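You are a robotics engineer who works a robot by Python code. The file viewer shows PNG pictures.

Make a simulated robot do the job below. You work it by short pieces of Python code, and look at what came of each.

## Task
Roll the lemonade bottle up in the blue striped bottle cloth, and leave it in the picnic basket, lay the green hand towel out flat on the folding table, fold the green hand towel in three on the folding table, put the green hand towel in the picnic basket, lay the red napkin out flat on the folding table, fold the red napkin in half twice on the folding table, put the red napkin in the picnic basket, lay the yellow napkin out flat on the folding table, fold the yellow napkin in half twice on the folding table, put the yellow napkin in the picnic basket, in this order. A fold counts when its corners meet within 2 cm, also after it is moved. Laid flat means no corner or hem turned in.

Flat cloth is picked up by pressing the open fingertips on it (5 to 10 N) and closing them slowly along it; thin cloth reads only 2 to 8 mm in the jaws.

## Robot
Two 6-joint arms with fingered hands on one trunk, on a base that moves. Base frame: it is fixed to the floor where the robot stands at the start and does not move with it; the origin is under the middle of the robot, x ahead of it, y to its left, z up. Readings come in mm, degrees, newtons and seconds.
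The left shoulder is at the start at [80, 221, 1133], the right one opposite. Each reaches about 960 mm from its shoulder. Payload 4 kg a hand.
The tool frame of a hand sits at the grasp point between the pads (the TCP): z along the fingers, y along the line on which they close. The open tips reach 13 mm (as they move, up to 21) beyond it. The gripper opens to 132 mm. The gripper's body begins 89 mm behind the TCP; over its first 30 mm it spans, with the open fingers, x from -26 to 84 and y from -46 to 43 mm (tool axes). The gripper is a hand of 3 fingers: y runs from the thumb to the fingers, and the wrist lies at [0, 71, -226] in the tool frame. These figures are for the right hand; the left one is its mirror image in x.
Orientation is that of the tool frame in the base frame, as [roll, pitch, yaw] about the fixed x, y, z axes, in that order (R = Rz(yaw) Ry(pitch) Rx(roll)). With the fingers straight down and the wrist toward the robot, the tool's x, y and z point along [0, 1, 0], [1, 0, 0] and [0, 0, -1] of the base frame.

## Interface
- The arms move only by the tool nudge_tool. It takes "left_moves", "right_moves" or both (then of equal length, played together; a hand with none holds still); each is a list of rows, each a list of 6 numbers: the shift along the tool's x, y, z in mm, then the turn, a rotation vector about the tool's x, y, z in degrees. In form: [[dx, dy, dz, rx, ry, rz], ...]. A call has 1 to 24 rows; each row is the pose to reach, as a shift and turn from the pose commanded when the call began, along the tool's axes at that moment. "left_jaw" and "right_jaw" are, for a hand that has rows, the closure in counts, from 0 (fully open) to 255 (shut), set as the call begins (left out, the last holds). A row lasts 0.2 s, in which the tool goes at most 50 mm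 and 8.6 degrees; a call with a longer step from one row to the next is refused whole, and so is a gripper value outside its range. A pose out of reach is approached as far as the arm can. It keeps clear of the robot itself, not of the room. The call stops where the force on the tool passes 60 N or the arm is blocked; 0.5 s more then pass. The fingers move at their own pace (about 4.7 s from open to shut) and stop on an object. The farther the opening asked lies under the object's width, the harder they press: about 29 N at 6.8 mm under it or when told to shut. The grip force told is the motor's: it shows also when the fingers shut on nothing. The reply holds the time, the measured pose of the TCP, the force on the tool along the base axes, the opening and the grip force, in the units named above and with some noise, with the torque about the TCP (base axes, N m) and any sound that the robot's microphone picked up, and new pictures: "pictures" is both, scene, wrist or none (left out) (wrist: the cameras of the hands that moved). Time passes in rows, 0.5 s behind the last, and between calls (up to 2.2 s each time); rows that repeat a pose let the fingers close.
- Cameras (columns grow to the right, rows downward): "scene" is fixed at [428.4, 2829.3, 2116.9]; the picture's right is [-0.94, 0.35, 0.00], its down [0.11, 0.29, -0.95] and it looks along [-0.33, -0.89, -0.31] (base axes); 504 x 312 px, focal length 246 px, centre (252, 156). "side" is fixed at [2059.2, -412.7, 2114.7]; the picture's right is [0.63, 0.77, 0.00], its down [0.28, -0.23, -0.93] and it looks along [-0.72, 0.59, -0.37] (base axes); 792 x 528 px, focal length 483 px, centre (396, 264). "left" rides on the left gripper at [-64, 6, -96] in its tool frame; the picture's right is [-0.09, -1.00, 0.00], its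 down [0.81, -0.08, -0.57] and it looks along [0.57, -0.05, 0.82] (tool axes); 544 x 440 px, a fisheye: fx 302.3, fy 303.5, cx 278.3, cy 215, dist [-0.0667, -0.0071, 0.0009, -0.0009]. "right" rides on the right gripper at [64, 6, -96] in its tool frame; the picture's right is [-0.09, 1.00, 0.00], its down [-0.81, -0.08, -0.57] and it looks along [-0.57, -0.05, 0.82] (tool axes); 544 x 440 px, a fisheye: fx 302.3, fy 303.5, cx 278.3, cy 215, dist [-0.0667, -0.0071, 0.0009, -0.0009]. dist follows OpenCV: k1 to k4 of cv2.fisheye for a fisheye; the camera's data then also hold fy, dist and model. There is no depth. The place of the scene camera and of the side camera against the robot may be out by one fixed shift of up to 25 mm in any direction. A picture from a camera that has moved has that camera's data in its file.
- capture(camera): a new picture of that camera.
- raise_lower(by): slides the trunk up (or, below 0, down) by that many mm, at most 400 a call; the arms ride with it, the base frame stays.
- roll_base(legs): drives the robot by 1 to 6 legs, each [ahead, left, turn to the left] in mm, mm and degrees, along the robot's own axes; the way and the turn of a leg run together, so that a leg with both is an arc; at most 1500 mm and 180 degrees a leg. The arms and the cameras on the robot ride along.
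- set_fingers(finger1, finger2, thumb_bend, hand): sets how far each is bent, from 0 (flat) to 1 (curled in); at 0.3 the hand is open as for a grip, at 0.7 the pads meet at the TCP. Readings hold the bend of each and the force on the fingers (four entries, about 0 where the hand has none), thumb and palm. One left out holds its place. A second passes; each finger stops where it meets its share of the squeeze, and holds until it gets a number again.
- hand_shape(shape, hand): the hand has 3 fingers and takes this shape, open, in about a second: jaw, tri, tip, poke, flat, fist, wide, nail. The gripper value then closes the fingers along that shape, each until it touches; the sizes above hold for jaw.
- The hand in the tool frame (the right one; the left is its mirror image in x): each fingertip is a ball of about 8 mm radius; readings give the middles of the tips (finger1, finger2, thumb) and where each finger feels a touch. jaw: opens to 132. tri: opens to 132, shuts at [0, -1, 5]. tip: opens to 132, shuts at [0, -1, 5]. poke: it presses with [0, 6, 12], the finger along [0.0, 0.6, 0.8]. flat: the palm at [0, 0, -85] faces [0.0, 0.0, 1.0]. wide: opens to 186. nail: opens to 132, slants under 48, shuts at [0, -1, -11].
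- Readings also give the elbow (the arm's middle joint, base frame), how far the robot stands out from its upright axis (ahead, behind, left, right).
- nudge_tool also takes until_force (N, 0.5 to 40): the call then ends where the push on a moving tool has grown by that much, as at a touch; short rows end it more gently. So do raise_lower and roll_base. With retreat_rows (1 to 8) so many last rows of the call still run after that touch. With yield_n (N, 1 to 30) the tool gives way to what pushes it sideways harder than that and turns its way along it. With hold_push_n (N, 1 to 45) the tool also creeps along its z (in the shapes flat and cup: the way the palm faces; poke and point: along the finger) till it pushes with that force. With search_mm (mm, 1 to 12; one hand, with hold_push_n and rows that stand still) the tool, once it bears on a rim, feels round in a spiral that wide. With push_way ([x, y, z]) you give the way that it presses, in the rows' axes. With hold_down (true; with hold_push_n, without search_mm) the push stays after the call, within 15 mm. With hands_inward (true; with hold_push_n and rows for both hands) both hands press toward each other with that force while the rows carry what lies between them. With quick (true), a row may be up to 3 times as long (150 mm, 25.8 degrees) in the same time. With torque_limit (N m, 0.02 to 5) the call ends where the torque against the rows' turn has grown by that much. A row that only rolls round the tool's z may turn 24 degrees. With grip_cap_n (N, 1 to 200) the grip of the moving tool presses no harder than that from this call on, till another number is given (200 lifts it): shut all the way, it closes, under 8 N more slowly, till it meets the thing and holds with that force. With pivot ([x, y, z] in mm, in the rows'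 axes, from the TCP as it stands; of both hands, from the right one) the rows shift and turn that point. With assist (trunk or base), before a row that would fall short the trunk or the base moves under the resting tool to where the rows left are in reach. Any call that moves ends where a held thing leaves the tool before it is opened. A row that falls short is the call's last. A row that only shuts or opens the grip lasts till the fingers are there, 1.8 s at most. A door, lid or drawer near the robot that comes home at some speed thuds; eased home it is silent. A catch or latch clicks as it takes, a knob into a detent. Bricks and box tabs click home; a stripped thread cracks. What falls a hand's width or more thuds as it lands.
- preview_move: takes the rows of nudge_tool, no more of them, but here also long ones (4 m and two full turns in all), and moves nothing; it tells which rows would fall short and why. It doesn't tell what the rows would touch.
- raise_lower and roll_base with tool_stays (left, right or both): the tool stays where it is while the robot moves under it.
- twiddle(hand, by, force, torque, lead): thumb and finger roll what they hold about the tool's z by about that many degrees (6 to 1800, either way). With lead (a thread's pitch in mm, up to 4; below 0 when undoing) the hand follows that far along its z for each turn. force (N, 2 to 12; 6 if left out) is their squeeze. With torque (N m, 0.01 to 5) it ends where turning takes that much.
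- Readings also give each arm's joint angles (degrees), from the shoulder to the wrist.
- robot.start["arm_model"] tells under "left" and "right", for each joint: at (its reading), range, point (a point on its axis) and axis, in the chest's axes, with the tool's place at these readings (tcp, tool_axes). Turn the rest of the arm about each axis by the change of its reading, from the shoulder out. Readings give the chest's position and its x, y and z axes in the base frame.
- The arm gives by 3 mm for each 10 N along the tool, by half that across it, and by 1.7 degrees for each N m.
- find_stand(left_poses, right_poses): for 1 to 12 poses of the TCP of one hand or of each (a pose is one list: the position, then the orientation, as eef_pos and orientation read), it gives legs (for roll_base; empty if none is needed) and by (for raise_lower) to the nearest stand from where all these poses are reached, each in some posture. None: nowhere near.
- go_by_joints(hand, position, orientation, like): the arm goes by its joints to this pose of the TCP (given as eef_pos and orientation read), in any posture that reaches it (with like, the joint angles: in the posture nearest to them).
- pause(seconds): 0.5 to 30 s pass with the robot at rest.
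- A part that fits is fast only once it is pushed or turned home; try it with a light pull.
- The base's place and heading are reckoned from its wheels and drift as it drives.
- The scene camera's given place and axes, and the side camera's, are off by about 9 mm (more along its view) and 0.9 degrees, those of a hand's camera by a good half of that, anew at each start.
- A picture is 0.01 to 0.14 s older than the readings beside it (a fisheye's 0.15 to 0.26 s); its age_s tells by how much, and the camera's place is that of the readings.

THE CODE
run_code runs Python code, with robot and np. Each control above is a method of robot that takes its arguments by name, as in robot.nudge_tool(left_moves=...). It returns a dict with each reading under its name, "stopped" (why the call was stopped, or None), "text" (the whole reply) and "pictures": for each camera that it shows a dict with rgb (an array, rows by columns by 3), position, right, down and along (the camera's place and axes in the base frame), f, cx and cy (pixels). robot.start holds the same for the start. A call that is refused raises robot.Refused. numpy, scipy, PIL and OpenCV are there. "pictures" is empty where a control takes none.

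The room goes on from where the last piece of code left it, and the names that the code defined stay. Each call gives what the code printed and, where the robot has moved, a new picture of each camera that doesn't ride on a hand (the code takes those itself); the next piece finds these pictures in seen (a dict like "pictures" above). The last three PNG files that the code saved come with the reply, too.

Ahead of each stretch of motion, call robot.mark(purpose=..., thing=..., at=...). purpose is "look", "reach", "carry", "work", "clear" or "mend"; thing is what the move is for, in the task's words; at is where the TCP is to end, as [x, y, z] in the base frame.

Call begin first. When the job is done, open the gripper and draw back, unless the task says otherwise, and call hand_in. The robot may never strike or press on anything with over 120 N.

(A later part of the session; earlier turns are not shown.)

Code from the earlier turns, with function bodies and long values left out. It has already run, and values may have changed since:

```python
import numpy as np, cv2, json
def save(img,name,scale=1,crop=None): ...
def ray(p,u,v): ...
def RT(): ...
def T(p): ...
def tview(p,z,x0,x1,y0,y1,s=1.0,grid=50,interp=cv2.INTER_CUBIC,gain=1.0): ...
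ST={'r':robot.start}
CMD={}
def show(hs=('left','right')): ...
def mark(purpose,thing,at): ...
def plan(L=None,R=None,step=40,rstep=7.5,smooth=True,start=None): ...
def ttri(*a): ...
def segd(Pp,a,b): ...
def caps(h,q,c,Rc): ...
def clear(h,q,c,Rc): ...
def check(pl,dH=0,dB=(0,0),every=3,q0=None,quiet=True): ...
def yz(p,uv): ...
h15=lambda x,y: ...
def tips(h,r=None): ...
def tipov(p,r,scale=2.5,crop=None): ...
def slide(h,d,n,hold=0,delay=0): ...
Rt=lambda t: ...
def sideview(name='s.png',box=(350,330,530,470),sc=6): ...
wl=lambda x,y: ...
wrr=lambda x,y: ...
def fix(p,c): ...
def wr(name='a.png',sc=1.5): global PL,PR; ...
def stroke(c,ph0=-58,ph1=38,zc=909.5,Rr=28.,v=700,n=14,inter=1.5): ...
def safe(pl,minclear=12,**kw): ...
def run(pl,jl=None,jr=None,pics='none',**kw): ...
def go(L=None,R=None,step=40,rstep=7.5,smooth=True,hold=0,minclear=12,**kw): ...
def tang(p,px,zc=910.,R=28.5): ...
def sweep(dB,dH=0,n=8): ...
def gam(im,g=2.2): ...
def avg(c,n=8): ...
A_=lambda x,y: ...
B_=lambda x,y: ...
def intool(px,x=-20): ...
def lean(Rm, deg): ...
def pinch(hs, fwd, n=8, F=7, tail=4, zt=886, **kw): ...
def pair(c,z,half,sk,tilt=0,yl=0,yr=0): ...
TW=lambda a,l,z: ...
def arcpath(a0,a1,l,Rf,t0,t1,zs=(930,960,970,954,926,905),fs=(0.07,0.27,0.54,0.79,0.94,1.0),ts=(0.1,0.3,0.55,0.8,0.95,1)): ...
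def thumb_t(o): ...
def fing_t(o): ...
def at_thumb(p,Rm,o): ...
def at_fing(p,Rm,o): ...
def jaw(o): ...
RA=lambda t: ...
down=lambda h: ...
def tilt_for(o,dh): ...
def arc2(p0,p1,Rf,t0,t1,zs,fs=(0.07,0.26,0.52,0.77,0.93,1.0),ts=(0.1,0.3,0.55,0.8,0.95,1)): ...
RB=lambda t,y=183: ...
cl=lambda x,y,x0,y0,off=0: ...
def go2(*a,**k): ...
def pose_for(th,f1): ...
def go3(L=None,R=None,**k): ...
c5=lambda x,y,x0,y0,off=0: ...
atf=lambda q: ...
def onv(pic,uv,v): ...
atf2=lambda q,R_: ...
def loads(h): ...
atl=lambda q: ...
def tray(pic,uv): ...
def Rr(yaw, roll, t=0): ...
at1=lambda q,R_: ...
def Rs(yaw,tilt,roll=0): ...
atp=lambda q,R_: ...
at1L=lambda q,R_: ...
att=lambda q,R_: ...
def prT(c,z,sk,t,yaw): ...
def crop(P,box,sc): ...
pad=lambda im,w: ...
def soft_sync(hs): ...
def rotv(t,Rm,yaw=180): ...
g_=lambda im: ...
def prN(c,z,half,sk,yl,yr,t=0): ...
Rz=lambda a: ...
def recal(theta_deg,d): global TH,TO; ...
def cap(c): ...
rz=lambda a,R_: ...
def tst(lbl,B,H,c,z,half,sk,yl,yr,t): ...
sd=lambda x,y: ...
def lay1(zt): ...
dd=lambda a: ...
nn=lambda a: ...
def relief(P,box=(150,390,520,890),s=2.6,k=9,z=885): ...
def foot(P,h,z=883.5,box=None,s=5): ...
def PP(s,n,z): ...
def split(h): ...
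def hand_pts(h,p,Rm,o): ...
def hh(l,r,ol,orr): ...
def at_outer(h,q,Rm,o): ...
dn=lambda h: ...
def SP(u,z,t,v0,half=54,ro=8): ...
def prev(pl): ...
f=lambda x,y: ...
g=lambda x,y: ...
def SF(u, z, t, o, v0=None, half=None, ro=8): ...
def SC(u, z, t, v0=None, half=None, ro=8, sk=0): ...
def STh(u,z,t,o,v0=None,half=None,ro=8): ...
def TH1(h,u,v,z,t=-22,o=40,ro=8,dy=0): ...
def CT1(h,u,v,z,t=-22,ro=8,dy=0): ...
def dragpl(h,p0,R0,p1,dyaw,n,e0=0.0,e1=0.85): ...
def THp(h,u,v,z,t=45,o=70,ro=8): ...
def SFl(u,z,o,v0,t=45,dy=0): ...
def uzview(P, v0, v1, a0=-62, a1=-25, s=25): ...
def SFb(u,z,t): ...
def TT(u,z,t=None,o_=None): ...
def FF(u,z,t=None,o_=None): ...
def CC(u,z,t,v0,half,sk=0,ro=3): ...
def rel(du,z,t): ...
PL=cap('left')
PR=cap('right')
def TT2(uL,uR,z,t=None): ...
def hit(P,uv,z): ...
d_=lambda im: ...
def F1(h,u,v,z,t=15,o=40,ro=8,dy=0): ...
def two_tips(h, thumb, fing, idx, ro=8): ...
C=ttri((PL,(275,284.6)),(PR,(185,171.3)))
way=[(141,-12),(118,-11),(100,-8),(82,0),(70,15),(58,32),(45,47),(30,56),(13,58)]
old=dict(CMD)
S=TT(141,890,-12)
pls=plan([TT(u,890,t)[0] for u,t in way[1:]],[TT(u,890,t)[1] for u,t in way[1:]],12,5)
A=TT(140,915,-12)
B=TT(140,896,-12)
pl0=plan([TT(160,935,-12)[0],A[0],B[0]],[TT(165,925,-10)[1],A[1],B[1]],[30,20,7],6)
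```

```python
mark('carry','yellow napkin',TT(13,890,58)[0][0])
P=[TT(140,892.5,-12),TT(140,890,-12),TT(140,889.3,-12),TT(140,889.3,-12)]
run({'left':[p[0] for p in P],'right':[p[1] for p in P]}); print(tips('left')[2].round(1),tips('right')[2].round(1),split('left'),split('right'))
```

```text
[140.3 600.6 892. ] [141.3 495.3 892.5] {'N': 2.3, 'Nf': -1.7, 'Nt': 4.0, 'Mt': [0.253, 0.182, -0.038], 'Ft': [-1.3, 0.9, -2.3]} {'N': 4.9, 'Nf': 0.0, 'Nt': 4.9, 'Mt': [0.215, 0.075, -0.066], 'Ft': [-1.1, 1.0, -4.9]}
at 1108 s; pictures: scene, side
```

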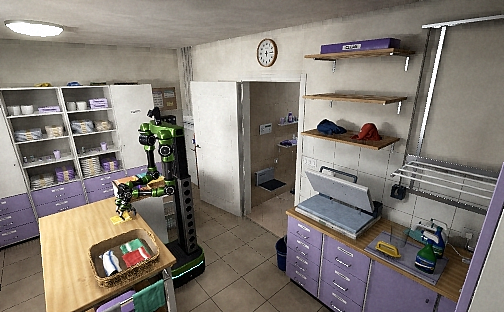

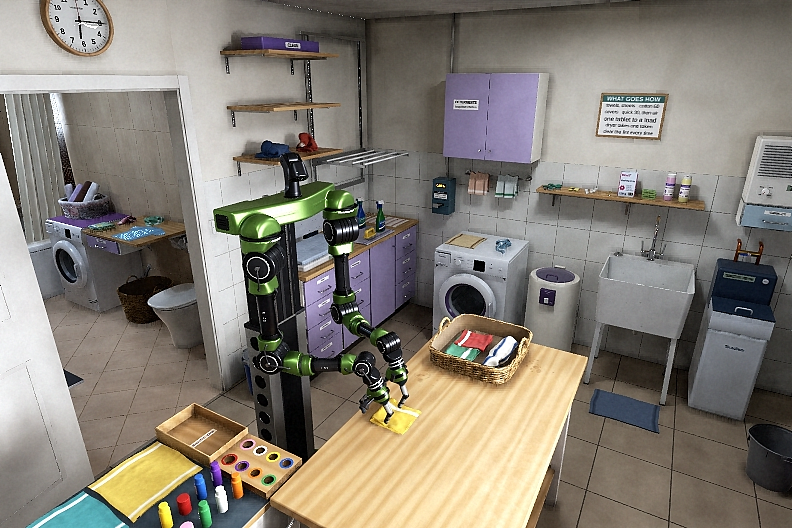

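```python
zL,zR=888.7,889.5
way=[(131,-12),(120,-11.5),(108,-10),(96,-6),(86,-1),(80,4),(75,9),(71,14)]
pl={'left':[TT(u,zL,t)[0] for u,t in way],'right':[TT(u,zR,t)[1] for u,t in way]}
safe(pl,-30)
run(pl); show(); print(tips('left')[2].round(1),tips('right')[2].round(1),split('left'),split('right')); wr('a.png',1.5)
a=g_(tview(PL,886,-20,200,455,655,s=3.5,grid=20)); b=g_(tview(PR,886,-20,200,455,655,s=3.5,grid=20))
save(np.hstack([a,b]),'b.png')
```

```text
left rows 8 worst 0.0@4 maxjump 10 end [-45, -25, 108, -45, -45, -111] clear 62 hand/table
right rows 8 worst 0.0@3 maxjump 11 end [-40, -28, 110, -42, -41, -115] clear 62 hand/table
  arm-arm 43 hand/hand
left p [ 23.2 600.9 882.6] z [0.24, -0.14, -0.96] yaw 180 F [0.3 1.2 2.7] open 77.6 grip 0.1 ff [0.0, 0.1, 0.0, 0.0, 0.0, 0.0] q [-46, -26, 109, -46, -45, -111]
right p [ 24.5 494.9 883. ] z [0.24, 0.14, -0.96] yaw -180 F [ 1.5 -1.2  2.4] open 78.5 grip 0.1 ff [0.0, 0.1, 0.0, 0.1, 0.0, 0.0] q [-40, -28, 110, -43, -41, -115]
  >> ["left joints allow a turn about the tool's z of: [20.0, -120.0]", "right joints allow a turn about the tool's z of: [130.0, -20.0]", 'stops so far: 1']
[ 71.  600.6 891.1] [ 71.2 495.4 891.3] {'N': 2.7, 'Nf': 1.6, 'Nt': 1.1, 'Mt': [-0.014, 0.06, -0.007], 'Ft': [-0.8, -1.0, -2.7]} {'N': 2.1, 'Nf': 1.0, 'Nt': 1.1, 'Mt': [0.029, -0.2, -0.057], 'Ft': [1.0, -2.1, -2.1]}
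at 1110 s; pictures: scene, side, a.png, b.png
```

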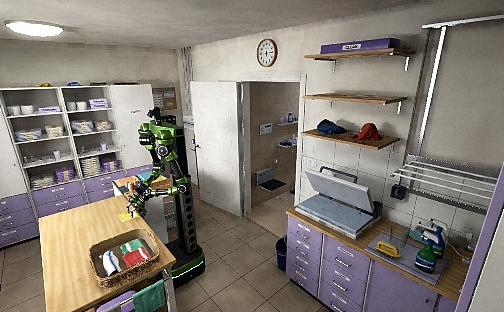

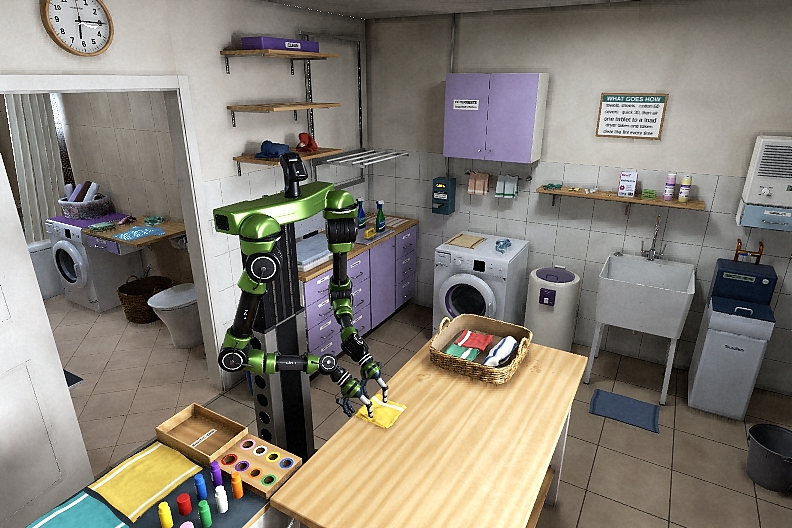

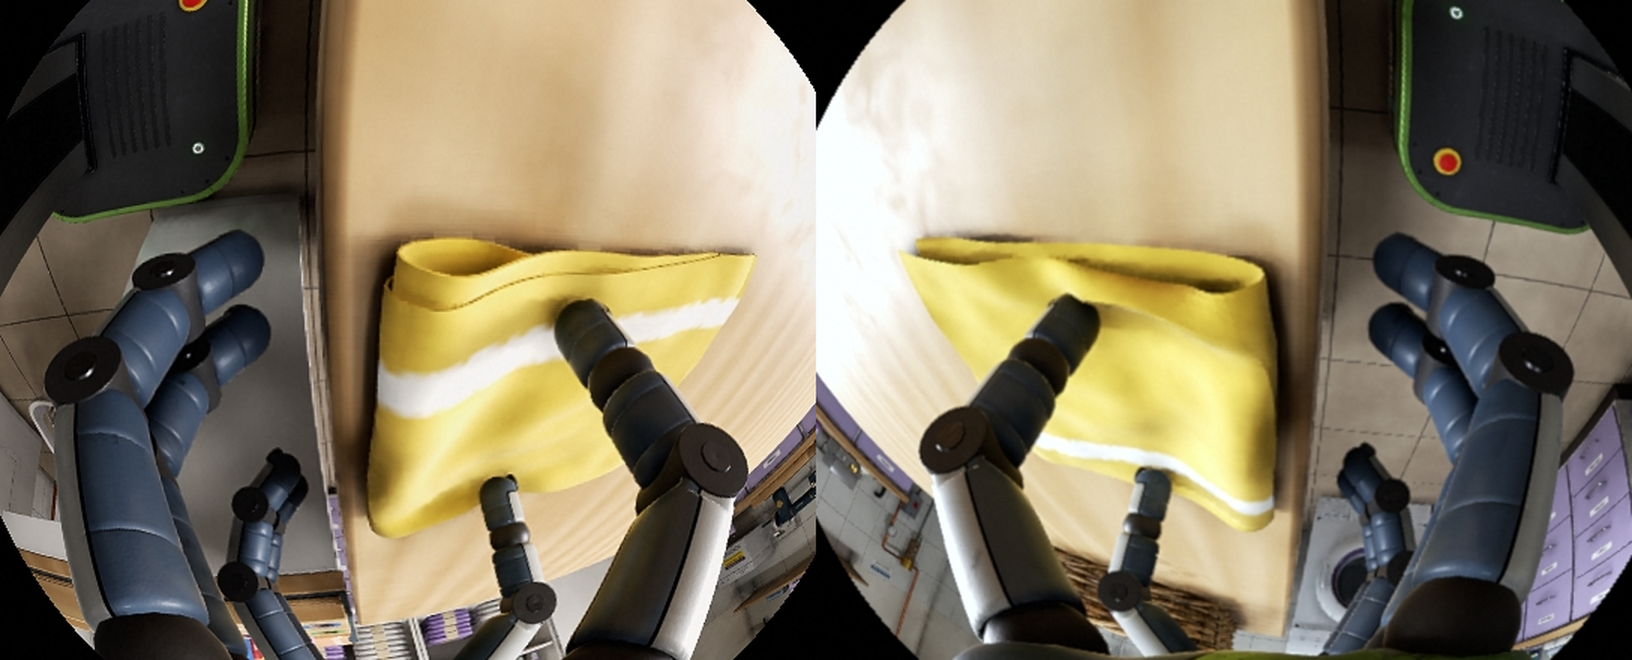

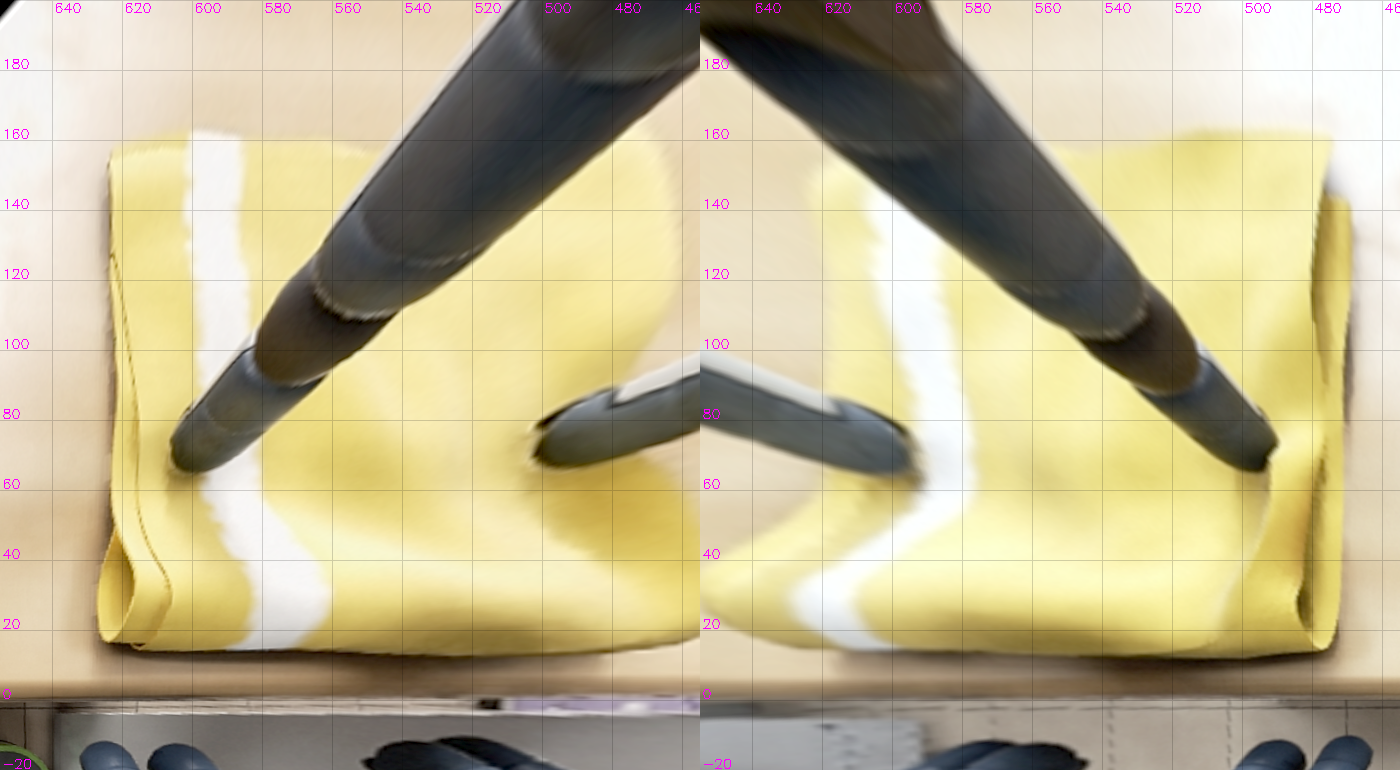

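```python
zL,zR=888.5,888.8
way=[(67.5,19),(64,24),(60.5,29),(57,34),(53,39),(49,44),(44,49),(37,53),(29,56),(20,58),(13,58),(9,58)]
pl={'left':[TT(u,zL,t)[0] for u,t in way],'right':[TT(u,zR,t)[1] for u,t in way]}
safe(pl,-30)
run(pl); show(); print(tips('left').round(1),tips('right').round(1),split('left'),split('right')); wr('a.png',1.5)
```

```text
left rows 12 worst 0.0@9 maxjump 12 end [-90, -21, 72, -100, -90, -47] clear 37 hand/table
right rows 12 worst 0.0@4 maxjump 13 end [-90, -23, 74, -100, -90, -46] clear 37 hand/table
  arm-arm 43 hand/hand
left p [-19.7 601.1 852. ] z [0.84, -0.14, -0.52] yaw 180 F [2.1 0.2 4. ] open 76.7 grip 0.0 ff [0.0, 0.1, 0.0, 0.0, 0.0, 0.0] q [-90, -21, 73, -100, -91, -47]
right p [-19.  494.6 851.7] z [0.84, 0.14, -0.52] yaw -180 F [ 1.6 -0.8  1. ] open 79.1 grip 0.0 ff [0.1, 0.0, 0.1, 0.0, 0.0, 0.0] q [-90, -24, 74, -100, -91, -46]
  >> ["left joints allow a turn about the tool's z of: [120.0, -360.0]", "right joints allow a turn about the tool's z of: [240.0, -80.0]", 'stops so far: 1']
[[-38.9 612.8 808.7]
 [-41.2 588.2 810.9]
 [  8.9 600.7 891.2]] [[-38.6 483.8 808.2]
 [-41.1 506.9 810.8]
 [  8.7 495.  890.1]] {'N': 0.4, 'Nf': 4.7, 'Nt': -4.3, 'Mt': [-0.365, 0.079, -0.005], 'Ft': [-0.1, -4.5, -0.4]} {'N': -0.7, 'Nf': -4.3, 'Nt': 3.6, 'Mt': [0.398, -0.187, -0.019], 'Ft': [0.9, -1.7, 0.7]}
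at 1113 s; pictures: scene, side, a.png
```

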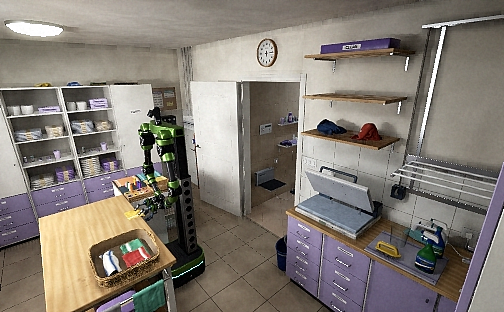

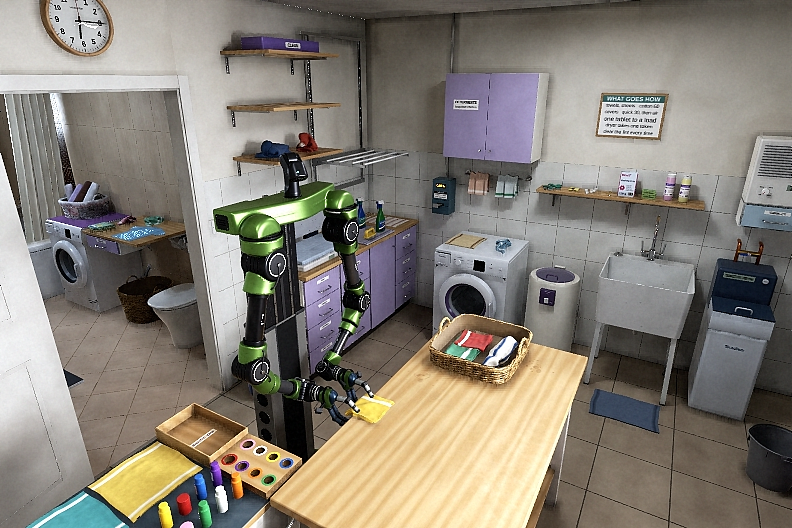

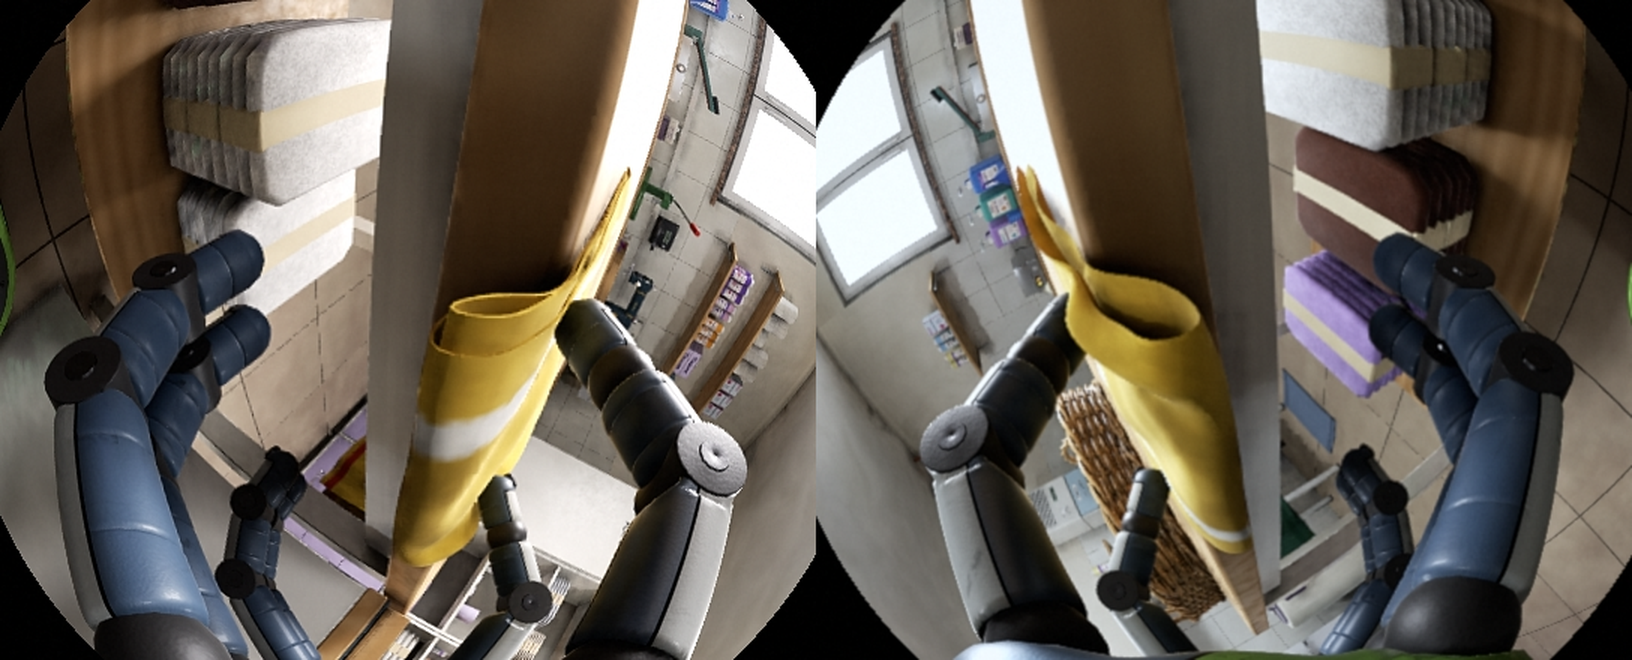

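```python
def hitv(P,uv,v):
    o_,d=ray(P,*uv); o_=T(o_); d=RT().T@d; return np.round(o_+d*(v-o_[1])/d[1],1)
print('hem side inner loop',[hitv(PL,f(*q),624) for q in [(448,312),(460,297),(520,293),(560,290),(480,318),(530,305)]])
print('hem side outer loop',[hitv(PL,f(*q),614) for q in [(434,335),(450,352),(510,347),(550,320)]])
print('fold side loop',[hitv(PR,g(*q),477) for q in [(1200,320),(1185,292),(1130,276),(1090,266),(1175,340),(1120,325),(1090,300)]])
print(ttri((PL,f(402,555)),(PR,g(1200,322))),ttri((PL,f(448,312)),(PR,g(1246,548))))
save(np.hstack([g_(crop(PL,(255,100,435,400),3)),g_(crop(PR,(120,100,300,400),3))]),'b.png')
```

```text
hem side inner loop [array([-37. , 624. , 868.3]), array([-31.7, 624. , 867.9]), array([-22.2, 624. , 877. ]), array([-14.9, 624. , 883.7]), array([-34.5, 624. , 873.8]), array([-24.3, 624. , 880.1])]
hem side outer loop [array([-34.3, 614. , 865.2]), array([-36.4, 614. , 870.2]), array([-27.2, 614. , 879.6]), array([-13. , 614. , 883.9])]
fold side loop [array([-32.9, 477. , 866.4]), array([-22.7, 477. , 864.6]), array([ -8.3, 477. , 872.7]), array([  3.5, 477. , 879.9]), array([-34.9, 477. , 873.4]), array([-23.4, 477. , 881.3]), array([-10.4, 477. , 884.4])]
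(array([-35.4, 474.4, 869.4]), array([1.8, 1.8])) (array([-35.7, 622.8, 867.9]), array([0.2, 0.2]))
at 1113 s; pictures: b.png
```

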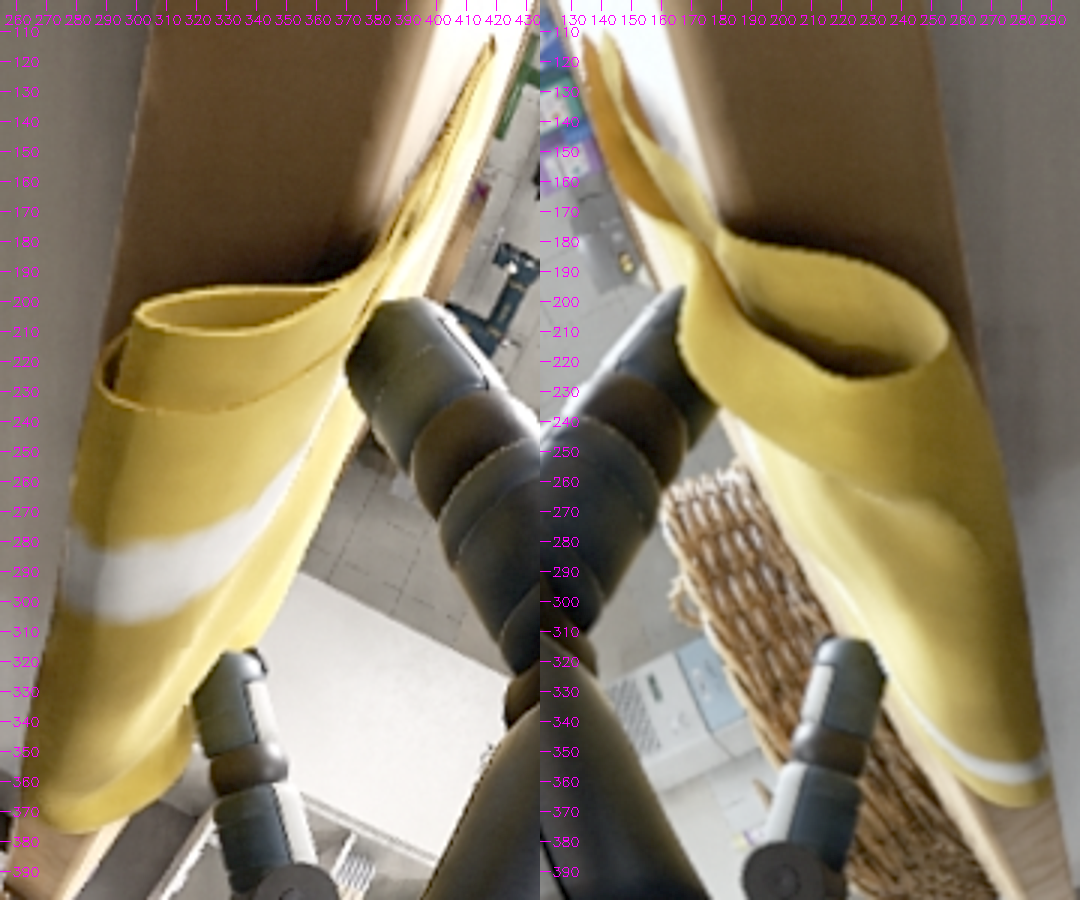

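```python
pre=[FF(-39,815,58,78),FF(-34,820,58,78)]
seq=[(-28,833,57,63),(-24,838.5,56.5,57.6),(-21,843.5,56,52),(-19.5,848.5,55.5,46.4),(-19,853.5,55,40.8),(-19,858.5,54,35.2),(-19,863.5,53,29.6),(-19,868.5,52,24),(-19,873,51,18.4),(-19,877.5,49.5,12.8),(-19,881,48,7.2),(-19,883,47,3),(-19,883,47,3),(-19,883,47,3),(-19,883,47,3)]
P=[FF(*s) for s in seq]
pl1={'left':[p[0] for p in pre],'right':[p[1] for p in pre]}; pl2={'left':[p[0] for p in P],'right':[p[1] for p in P]}
safe({h:pl1[h]+pl2[h] for h in pl1},-30)
for (p,Rm),s in zip(pl2['right'],seq): print((p+Rm@[0,-s[3]/2-9,4]).round(1),end=' ')
mark('reach','yellow napkin',P[-1][0][0])
run(pl1)
try: run(pl2,jl=255,jr=255,grip_cap_n=14)
except RuntimeError as e: print(e)
show(); print(tips('left').round(1),tips('right').round(1)); wr('a.png',1.5)
```

```text
left rows 17 worst 0.0@5 maxjump 3 end [-83, -29, 95, -93, -77, -60] clear 63 hand/table
right rows 17 worst 0.0@5 maxjump 3 end [-81, -32, 96, -94, -76, -59] clear 63 hand/table
  arm-arm 43 hand/hand
[ 14.3 495.1 900.3] [ 15.9 495.1 900.9] [ 16.3 495.1 901. ] [ 15.1 495.1 901. ] [ 12.9 495.1 901.1] [ 10.4 495.1 901. ] [  7.8 495.1 901. ] [  5.  495.1 901.1] [  2.  495.1 900.9] [ -0.9 495.1 900.6] [ -4.  495.1 899.4] [ -6.6 495.1 898.1] [ -6.6 495.1 898.1] [ -6.6 495.1 898.1] [ -6.6 495.1 898.1] left p [-16.7 600.2 893.5] z [0.72, -0.14, -0.68] yaw -180 F [ 1.1 -1.2  1.9] open 0.0 grip 13.8 ff [0.0, 0.1, 0.0, 0.0, 0.0, 0.1] q [-83, -29, 95, -93, -77, -60]
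right p [-16.2 494.7 893.2] z [0.73, 0.14, -0.67] yaw 180 F [ 1.3  0.4 -2. ] open 0.0 grip 13.7 ff [0.0, 0.1, 0.0, 0.0, 0.0, 0.0] q [-82, -32, 96, -94, -76, -58]
  >> ["left joints allow a turn about the tool's z of: [70.0, -270.0]", "right joints allow a turn about the tool's z of: [270.0, -60.0]", 'stops so far: 1']
[[-15.2 610.8 882.9]
 [-18.5 587.4 885.6]
 [ -7.  599.3 896.9]] [[-14.3 483.1 883.6]
 [-18.5 508.  884.3]
 [ -6.2 494.4 896.1]]
at 1119 s; pictures: scene, side, a.png
```

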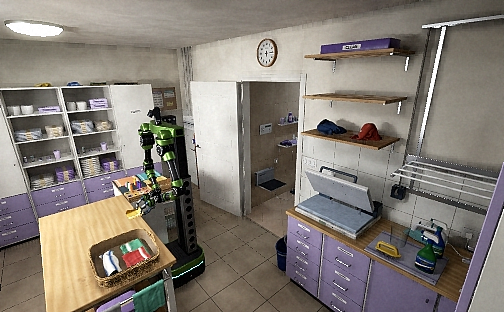

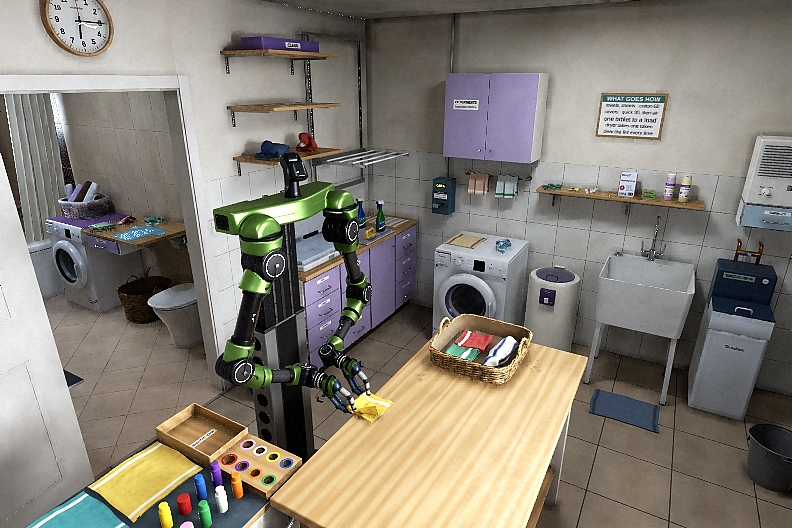

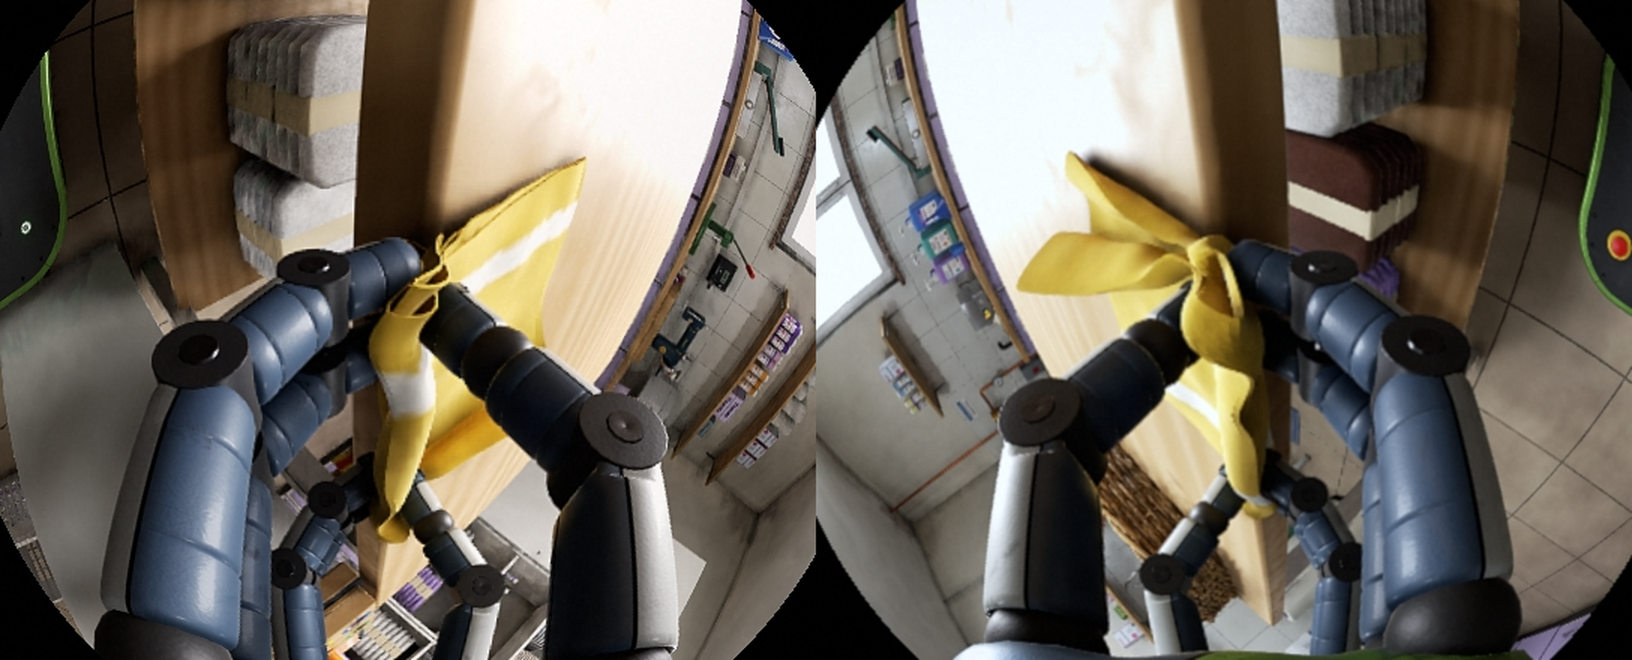

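```python
show(); wr('a.png',1.5)
save(np.hstack([g_(crop(PL,(230,90,410,380),4)),g_(crop(PR,(125,90,320,380),4))]),'b.png')
S=cap('side'); save(crop(S,(310,360,410,440),10),'c.png')
```

```text
left p [-16.7 600.2 893.5] z [0.72, -0.14, -0.68] yaw -180 F [ 1.1 -1.2  1.9] open 0.0 grip 13.8 ff [0.0, 0.1, 0.0, 0.0, 0.0, 0.1] q [-83, -29, 95, -93, -77, -60]
right p [-16.2 494.7 893.2] z [0.73, 0.14, -0.67] yaw 180 F [ 1.3  0.4 -2. ] open 0.0 grip 13.7 ff [0.0, 0.1, 0.0, 0.0, 0.0, 0.0] q [-82, -32, 96, -94, -76, -58]
  >> ["left joints allow a turn about the tool's z of: [70.0, -270.0]", "right joints allow a turn about the tool's z of: [270.0, -60.0]", 'stops so far: 1']
at 1119 s; pictures: a.png, b.png, c.png
```

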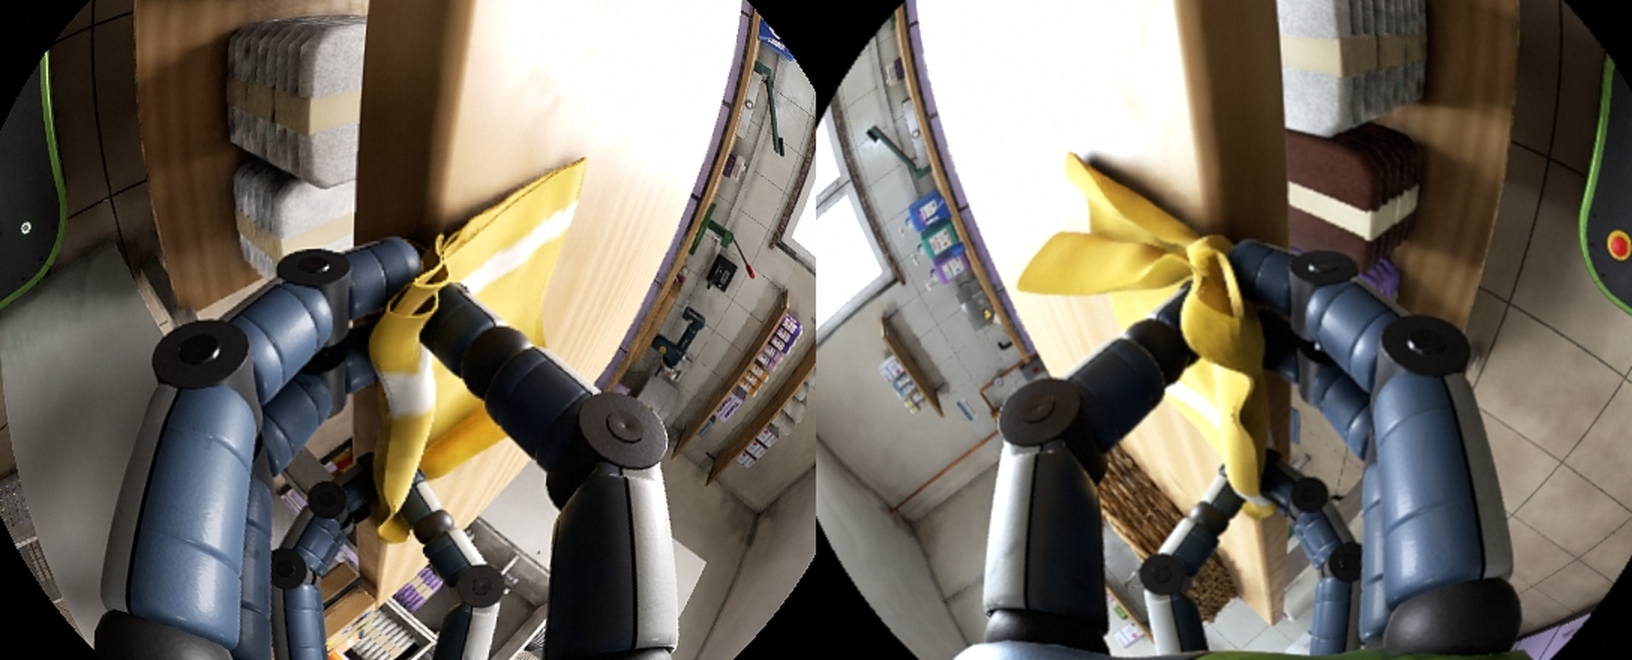

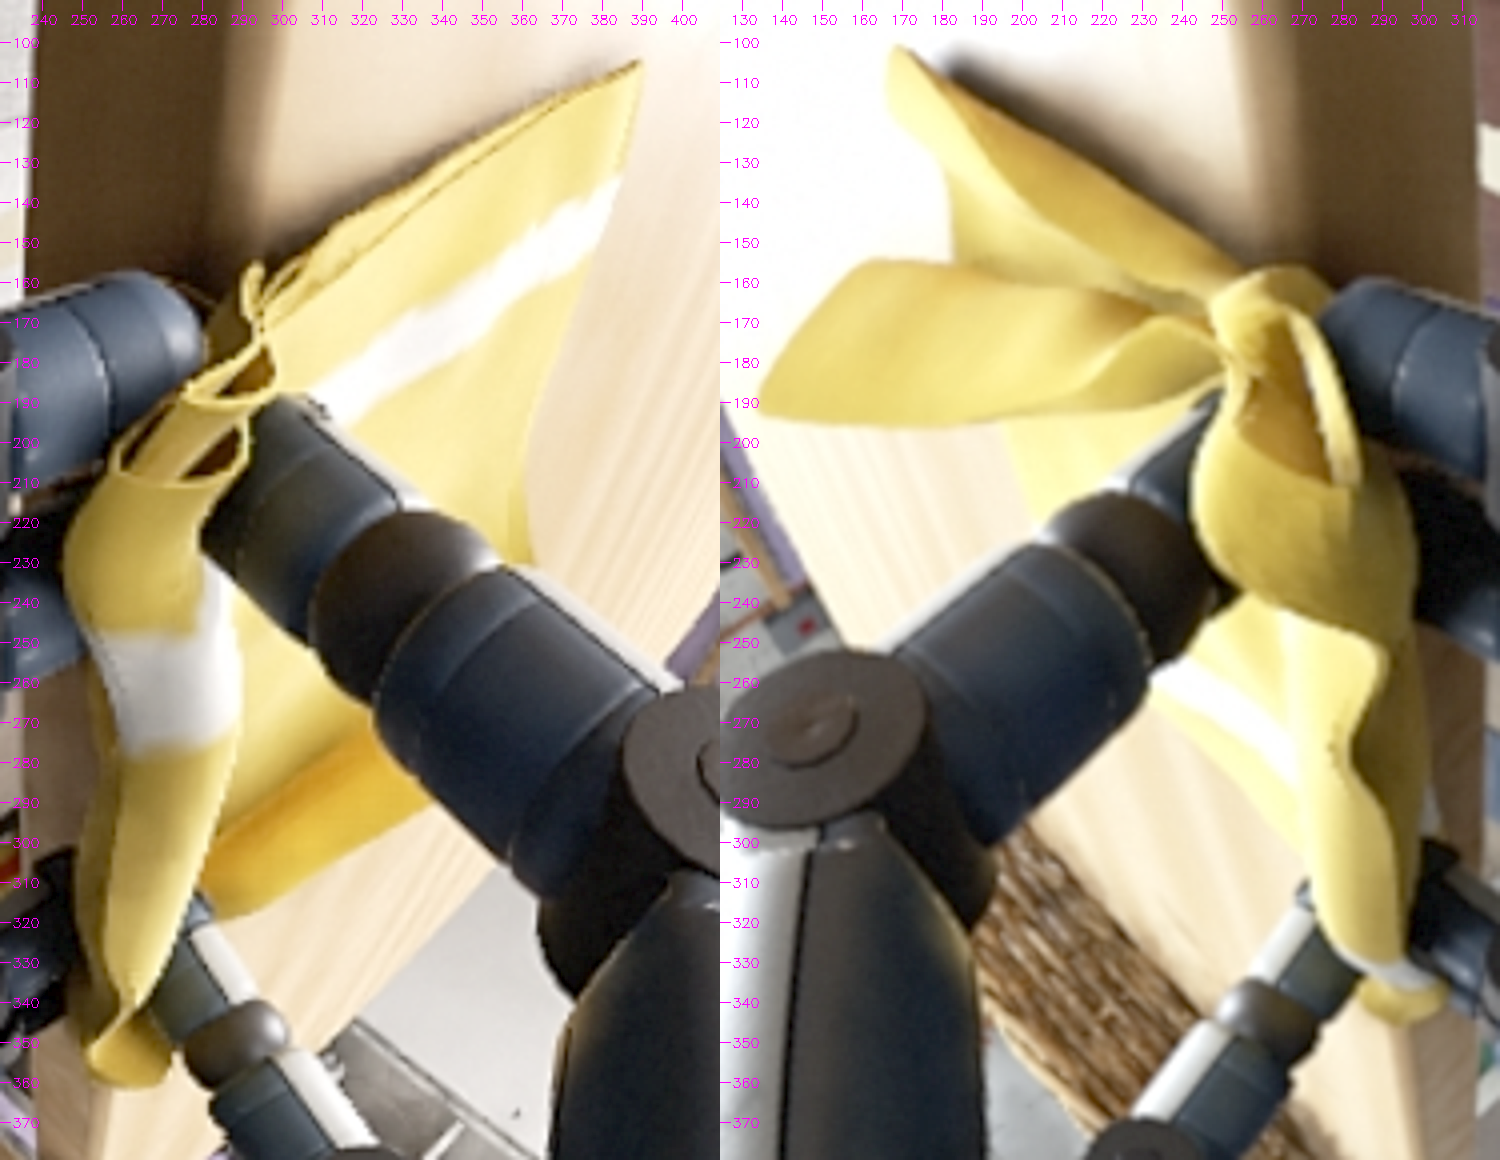

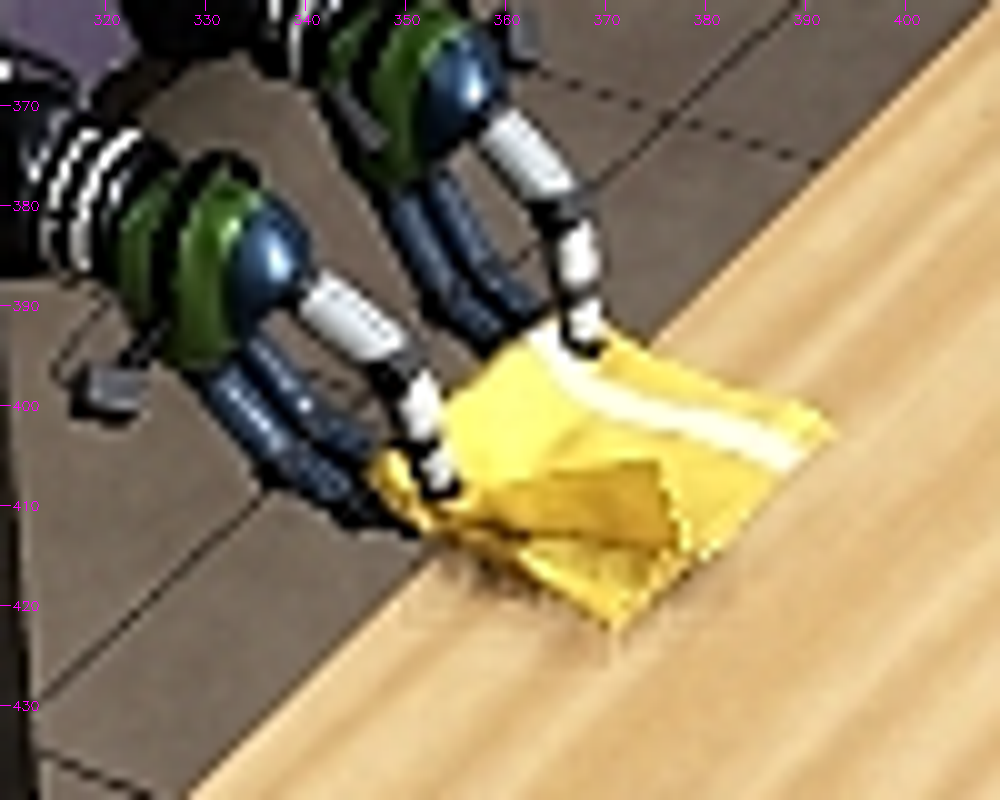

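```python
print('top corner',ttri((PR,(134,192)),(S,(375.5,405.5))))
print('bottom corner',ttri((PR,(168.5,100.5)),(S,(370.8,422))))
print('hem corner',ttri((PL,(390,104)),(S,(393,402.5))))
print('crease at far edge',ttri((PR,(160,155)),(S,(378,414.5))))
print('loop tips',ttri((PL,(258,208)),(PR,(304,339))),ttri((PL,(262,360)),(PR,(280,210))))
for h in('left','right'): print(h,ST['r'][h+'_fingertips'],ST['r'][h+'_bend'])
```

```text
top corner (array([ 83.4, 514.3, 928.7]), array([0.6, 0.6]))
bottom corner (array([ 90.1, 470.6, 884.5]), array([1., 1.]))
hem corner (array([101. , 618.4, 881.4]), array([0.6, 0.6]))
crease at far edge (array([ 99. , 507.9, 898.3]), array([1.5, 1.5]))
loop tips (array([-27.3, 608.2, 893.5]), array([0.7, 0.7])) (array([-28.4, 479.1, 905.6]), array([3.4, 3.4]))
left [[-11.7, 6.7, 6.8], [12.1, 7.0, 5.8], [0.2, -9.1, 4.8]] [0.7, 0.7, 0.7]
right [[12.6, 5.7, 6.2], [-12.5, 8.1, 6.2], [1.1, -8.9, 5.3]] [0.7, 0.69, 0.7]
at 1119 s; pictures: none, as the robot has not moved
```

```python
way=[SC(-11,908,47),SC(-3,930,47),SC(9,950,46),SC(24,966,44)]
pl=plan([w[0] for w in way],[w[1] for w in way],10,4)
safe(pl,-30)
mark('carry','yellow napkin',way[-1][0][0])
try: run(pl)
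except RuntimeError as e: print(e)
show(); wr('a.png',1.5)
S=cap('side'); save(crop(S,(310,350,410,430),10),'c.png')
```

```text
left rows 9 worst 0.0@5 maxjump 3 end [-67, -33, 112, -89, -61, -76] clear 88 hand/table
right rows 9 worst 0.0@8 maxjump 3 end [-64, -36, 114, -91, -57, -74] clear 88 hand/table
  arm-arm 43 hand/hand
left p [ 20.4 600.5 970.2] z [0.69, -0.14, -0.71] yaw 180 F [ 1.1 -1.4  1.4] open 0.0 grip 13.7 ff [0.1, 0.1, 0.0, 0.0, 0.0, 0.0] q [-68, -33, 113, -89, -61, -76]
right p [ 20.8 494.8 970.1] z [0.69, 0.14, -0.71] yaw -180 F [ 0.4  1.7 -2.6] open 0.0 grip 14.1 ff [0.1, 0.0, 0.1, 0.1, 0.0, 0.0] q [-64, -36, 114, -91, -58, -74]
  >> ["left joints allow a turn about the tool's z of: [50.0, -290.0]", "right joints allow a turn about the tool's z of: [360.0, -150.0]", 'stops so far: 1']
at 1122 s; pictures: scene, side, a.png, c.png
```

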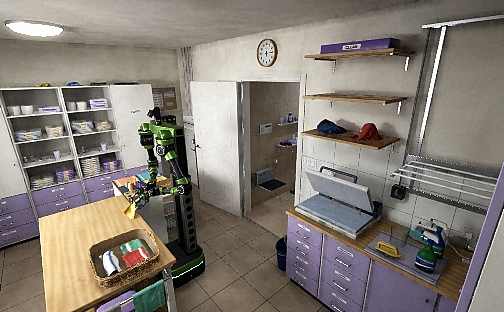

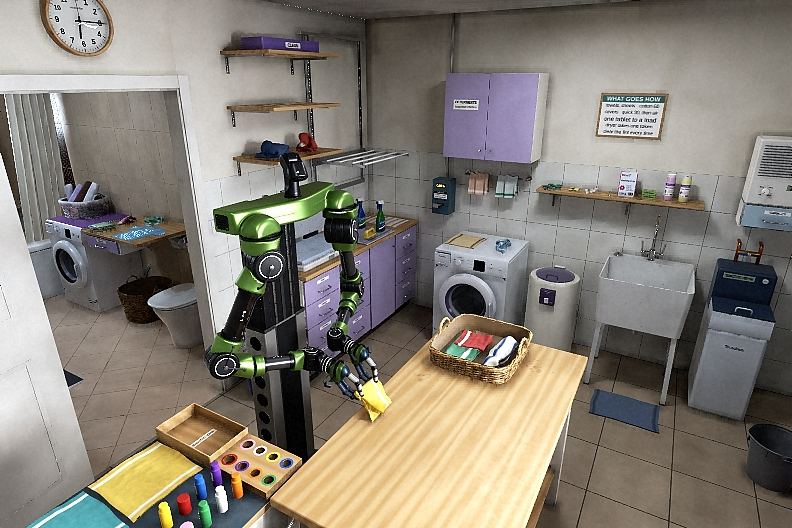

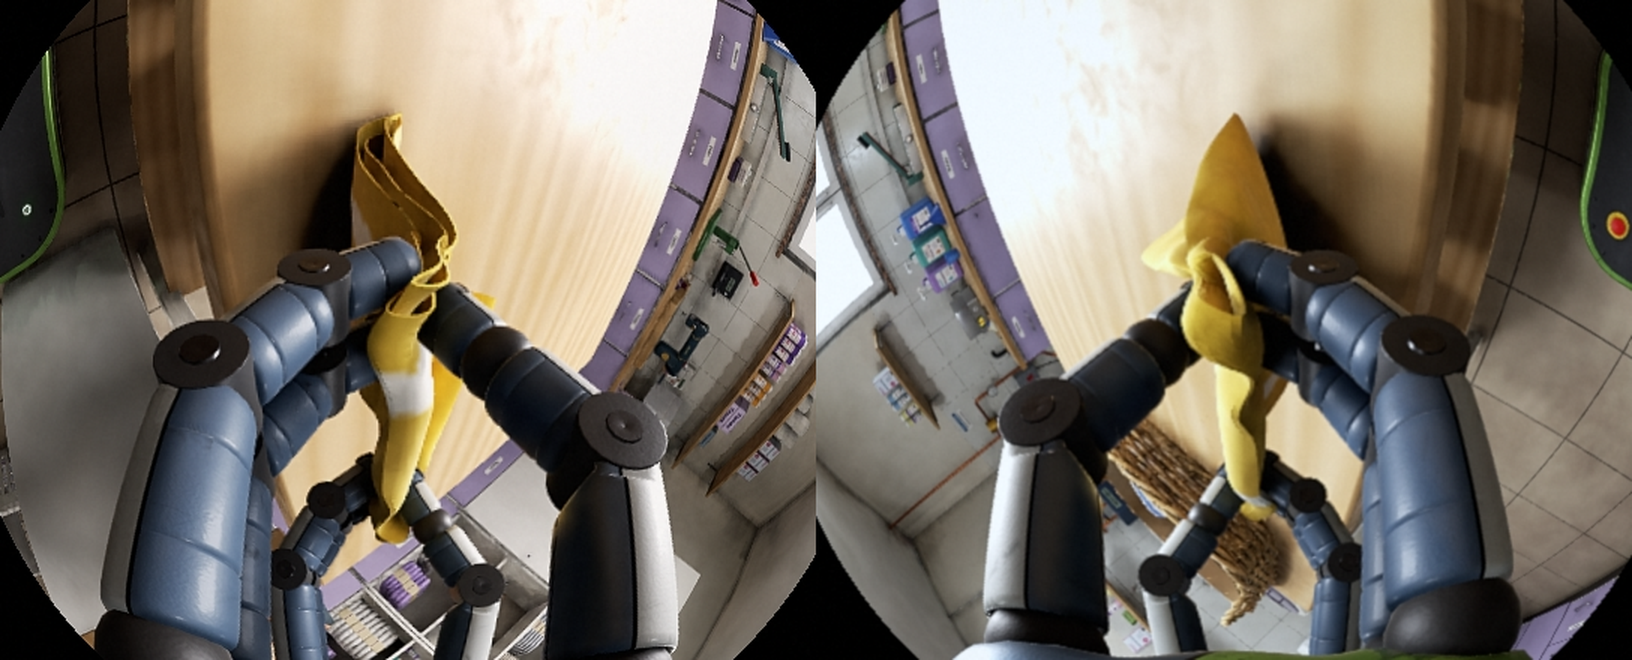

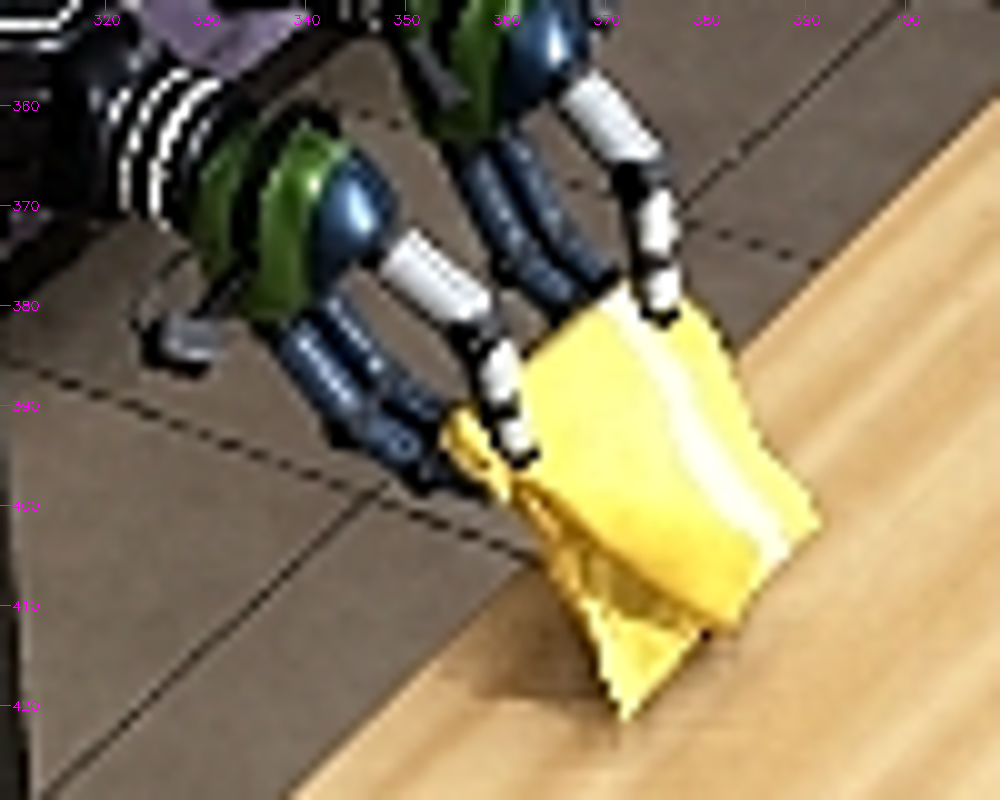

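```python
print('top corner',ttri((PR,g(1142,261)),(S,(381.7,412.8))),ttri((PR,g(1142,261)),(PL,f(494,303))))
print('bottom corner',ttri((PR,g(1236,113)),(S,(372,421.5))))
print('hem corner',ttri((PL,f(400,114)),(S,(391.5,401.5))))
save(np.hstack([g_(crop(PL,(220,65,345,370),4)),g_(crop(PR,(200,65,325,370),4))]),'b.png')
S['rgb']=avg('side',6); save(d_(crop(S,(345,370,400,430),16)),'c.png')
```

```text
top corner (array([114.1, 520.5, 926.1]), array([19.7, 19.7])) (array([114.8, 535.2, 939.5]), array([0.2, 0.2]))
bottom corner (array([ 94.3, 472.9, 886.6]), array([0.9, 0.9]))
hem corner (array([ 92.3, 619.1, 881.7]), array([0.7, 0.7]))
at 1122 s; pictures: b.png, c.png
```

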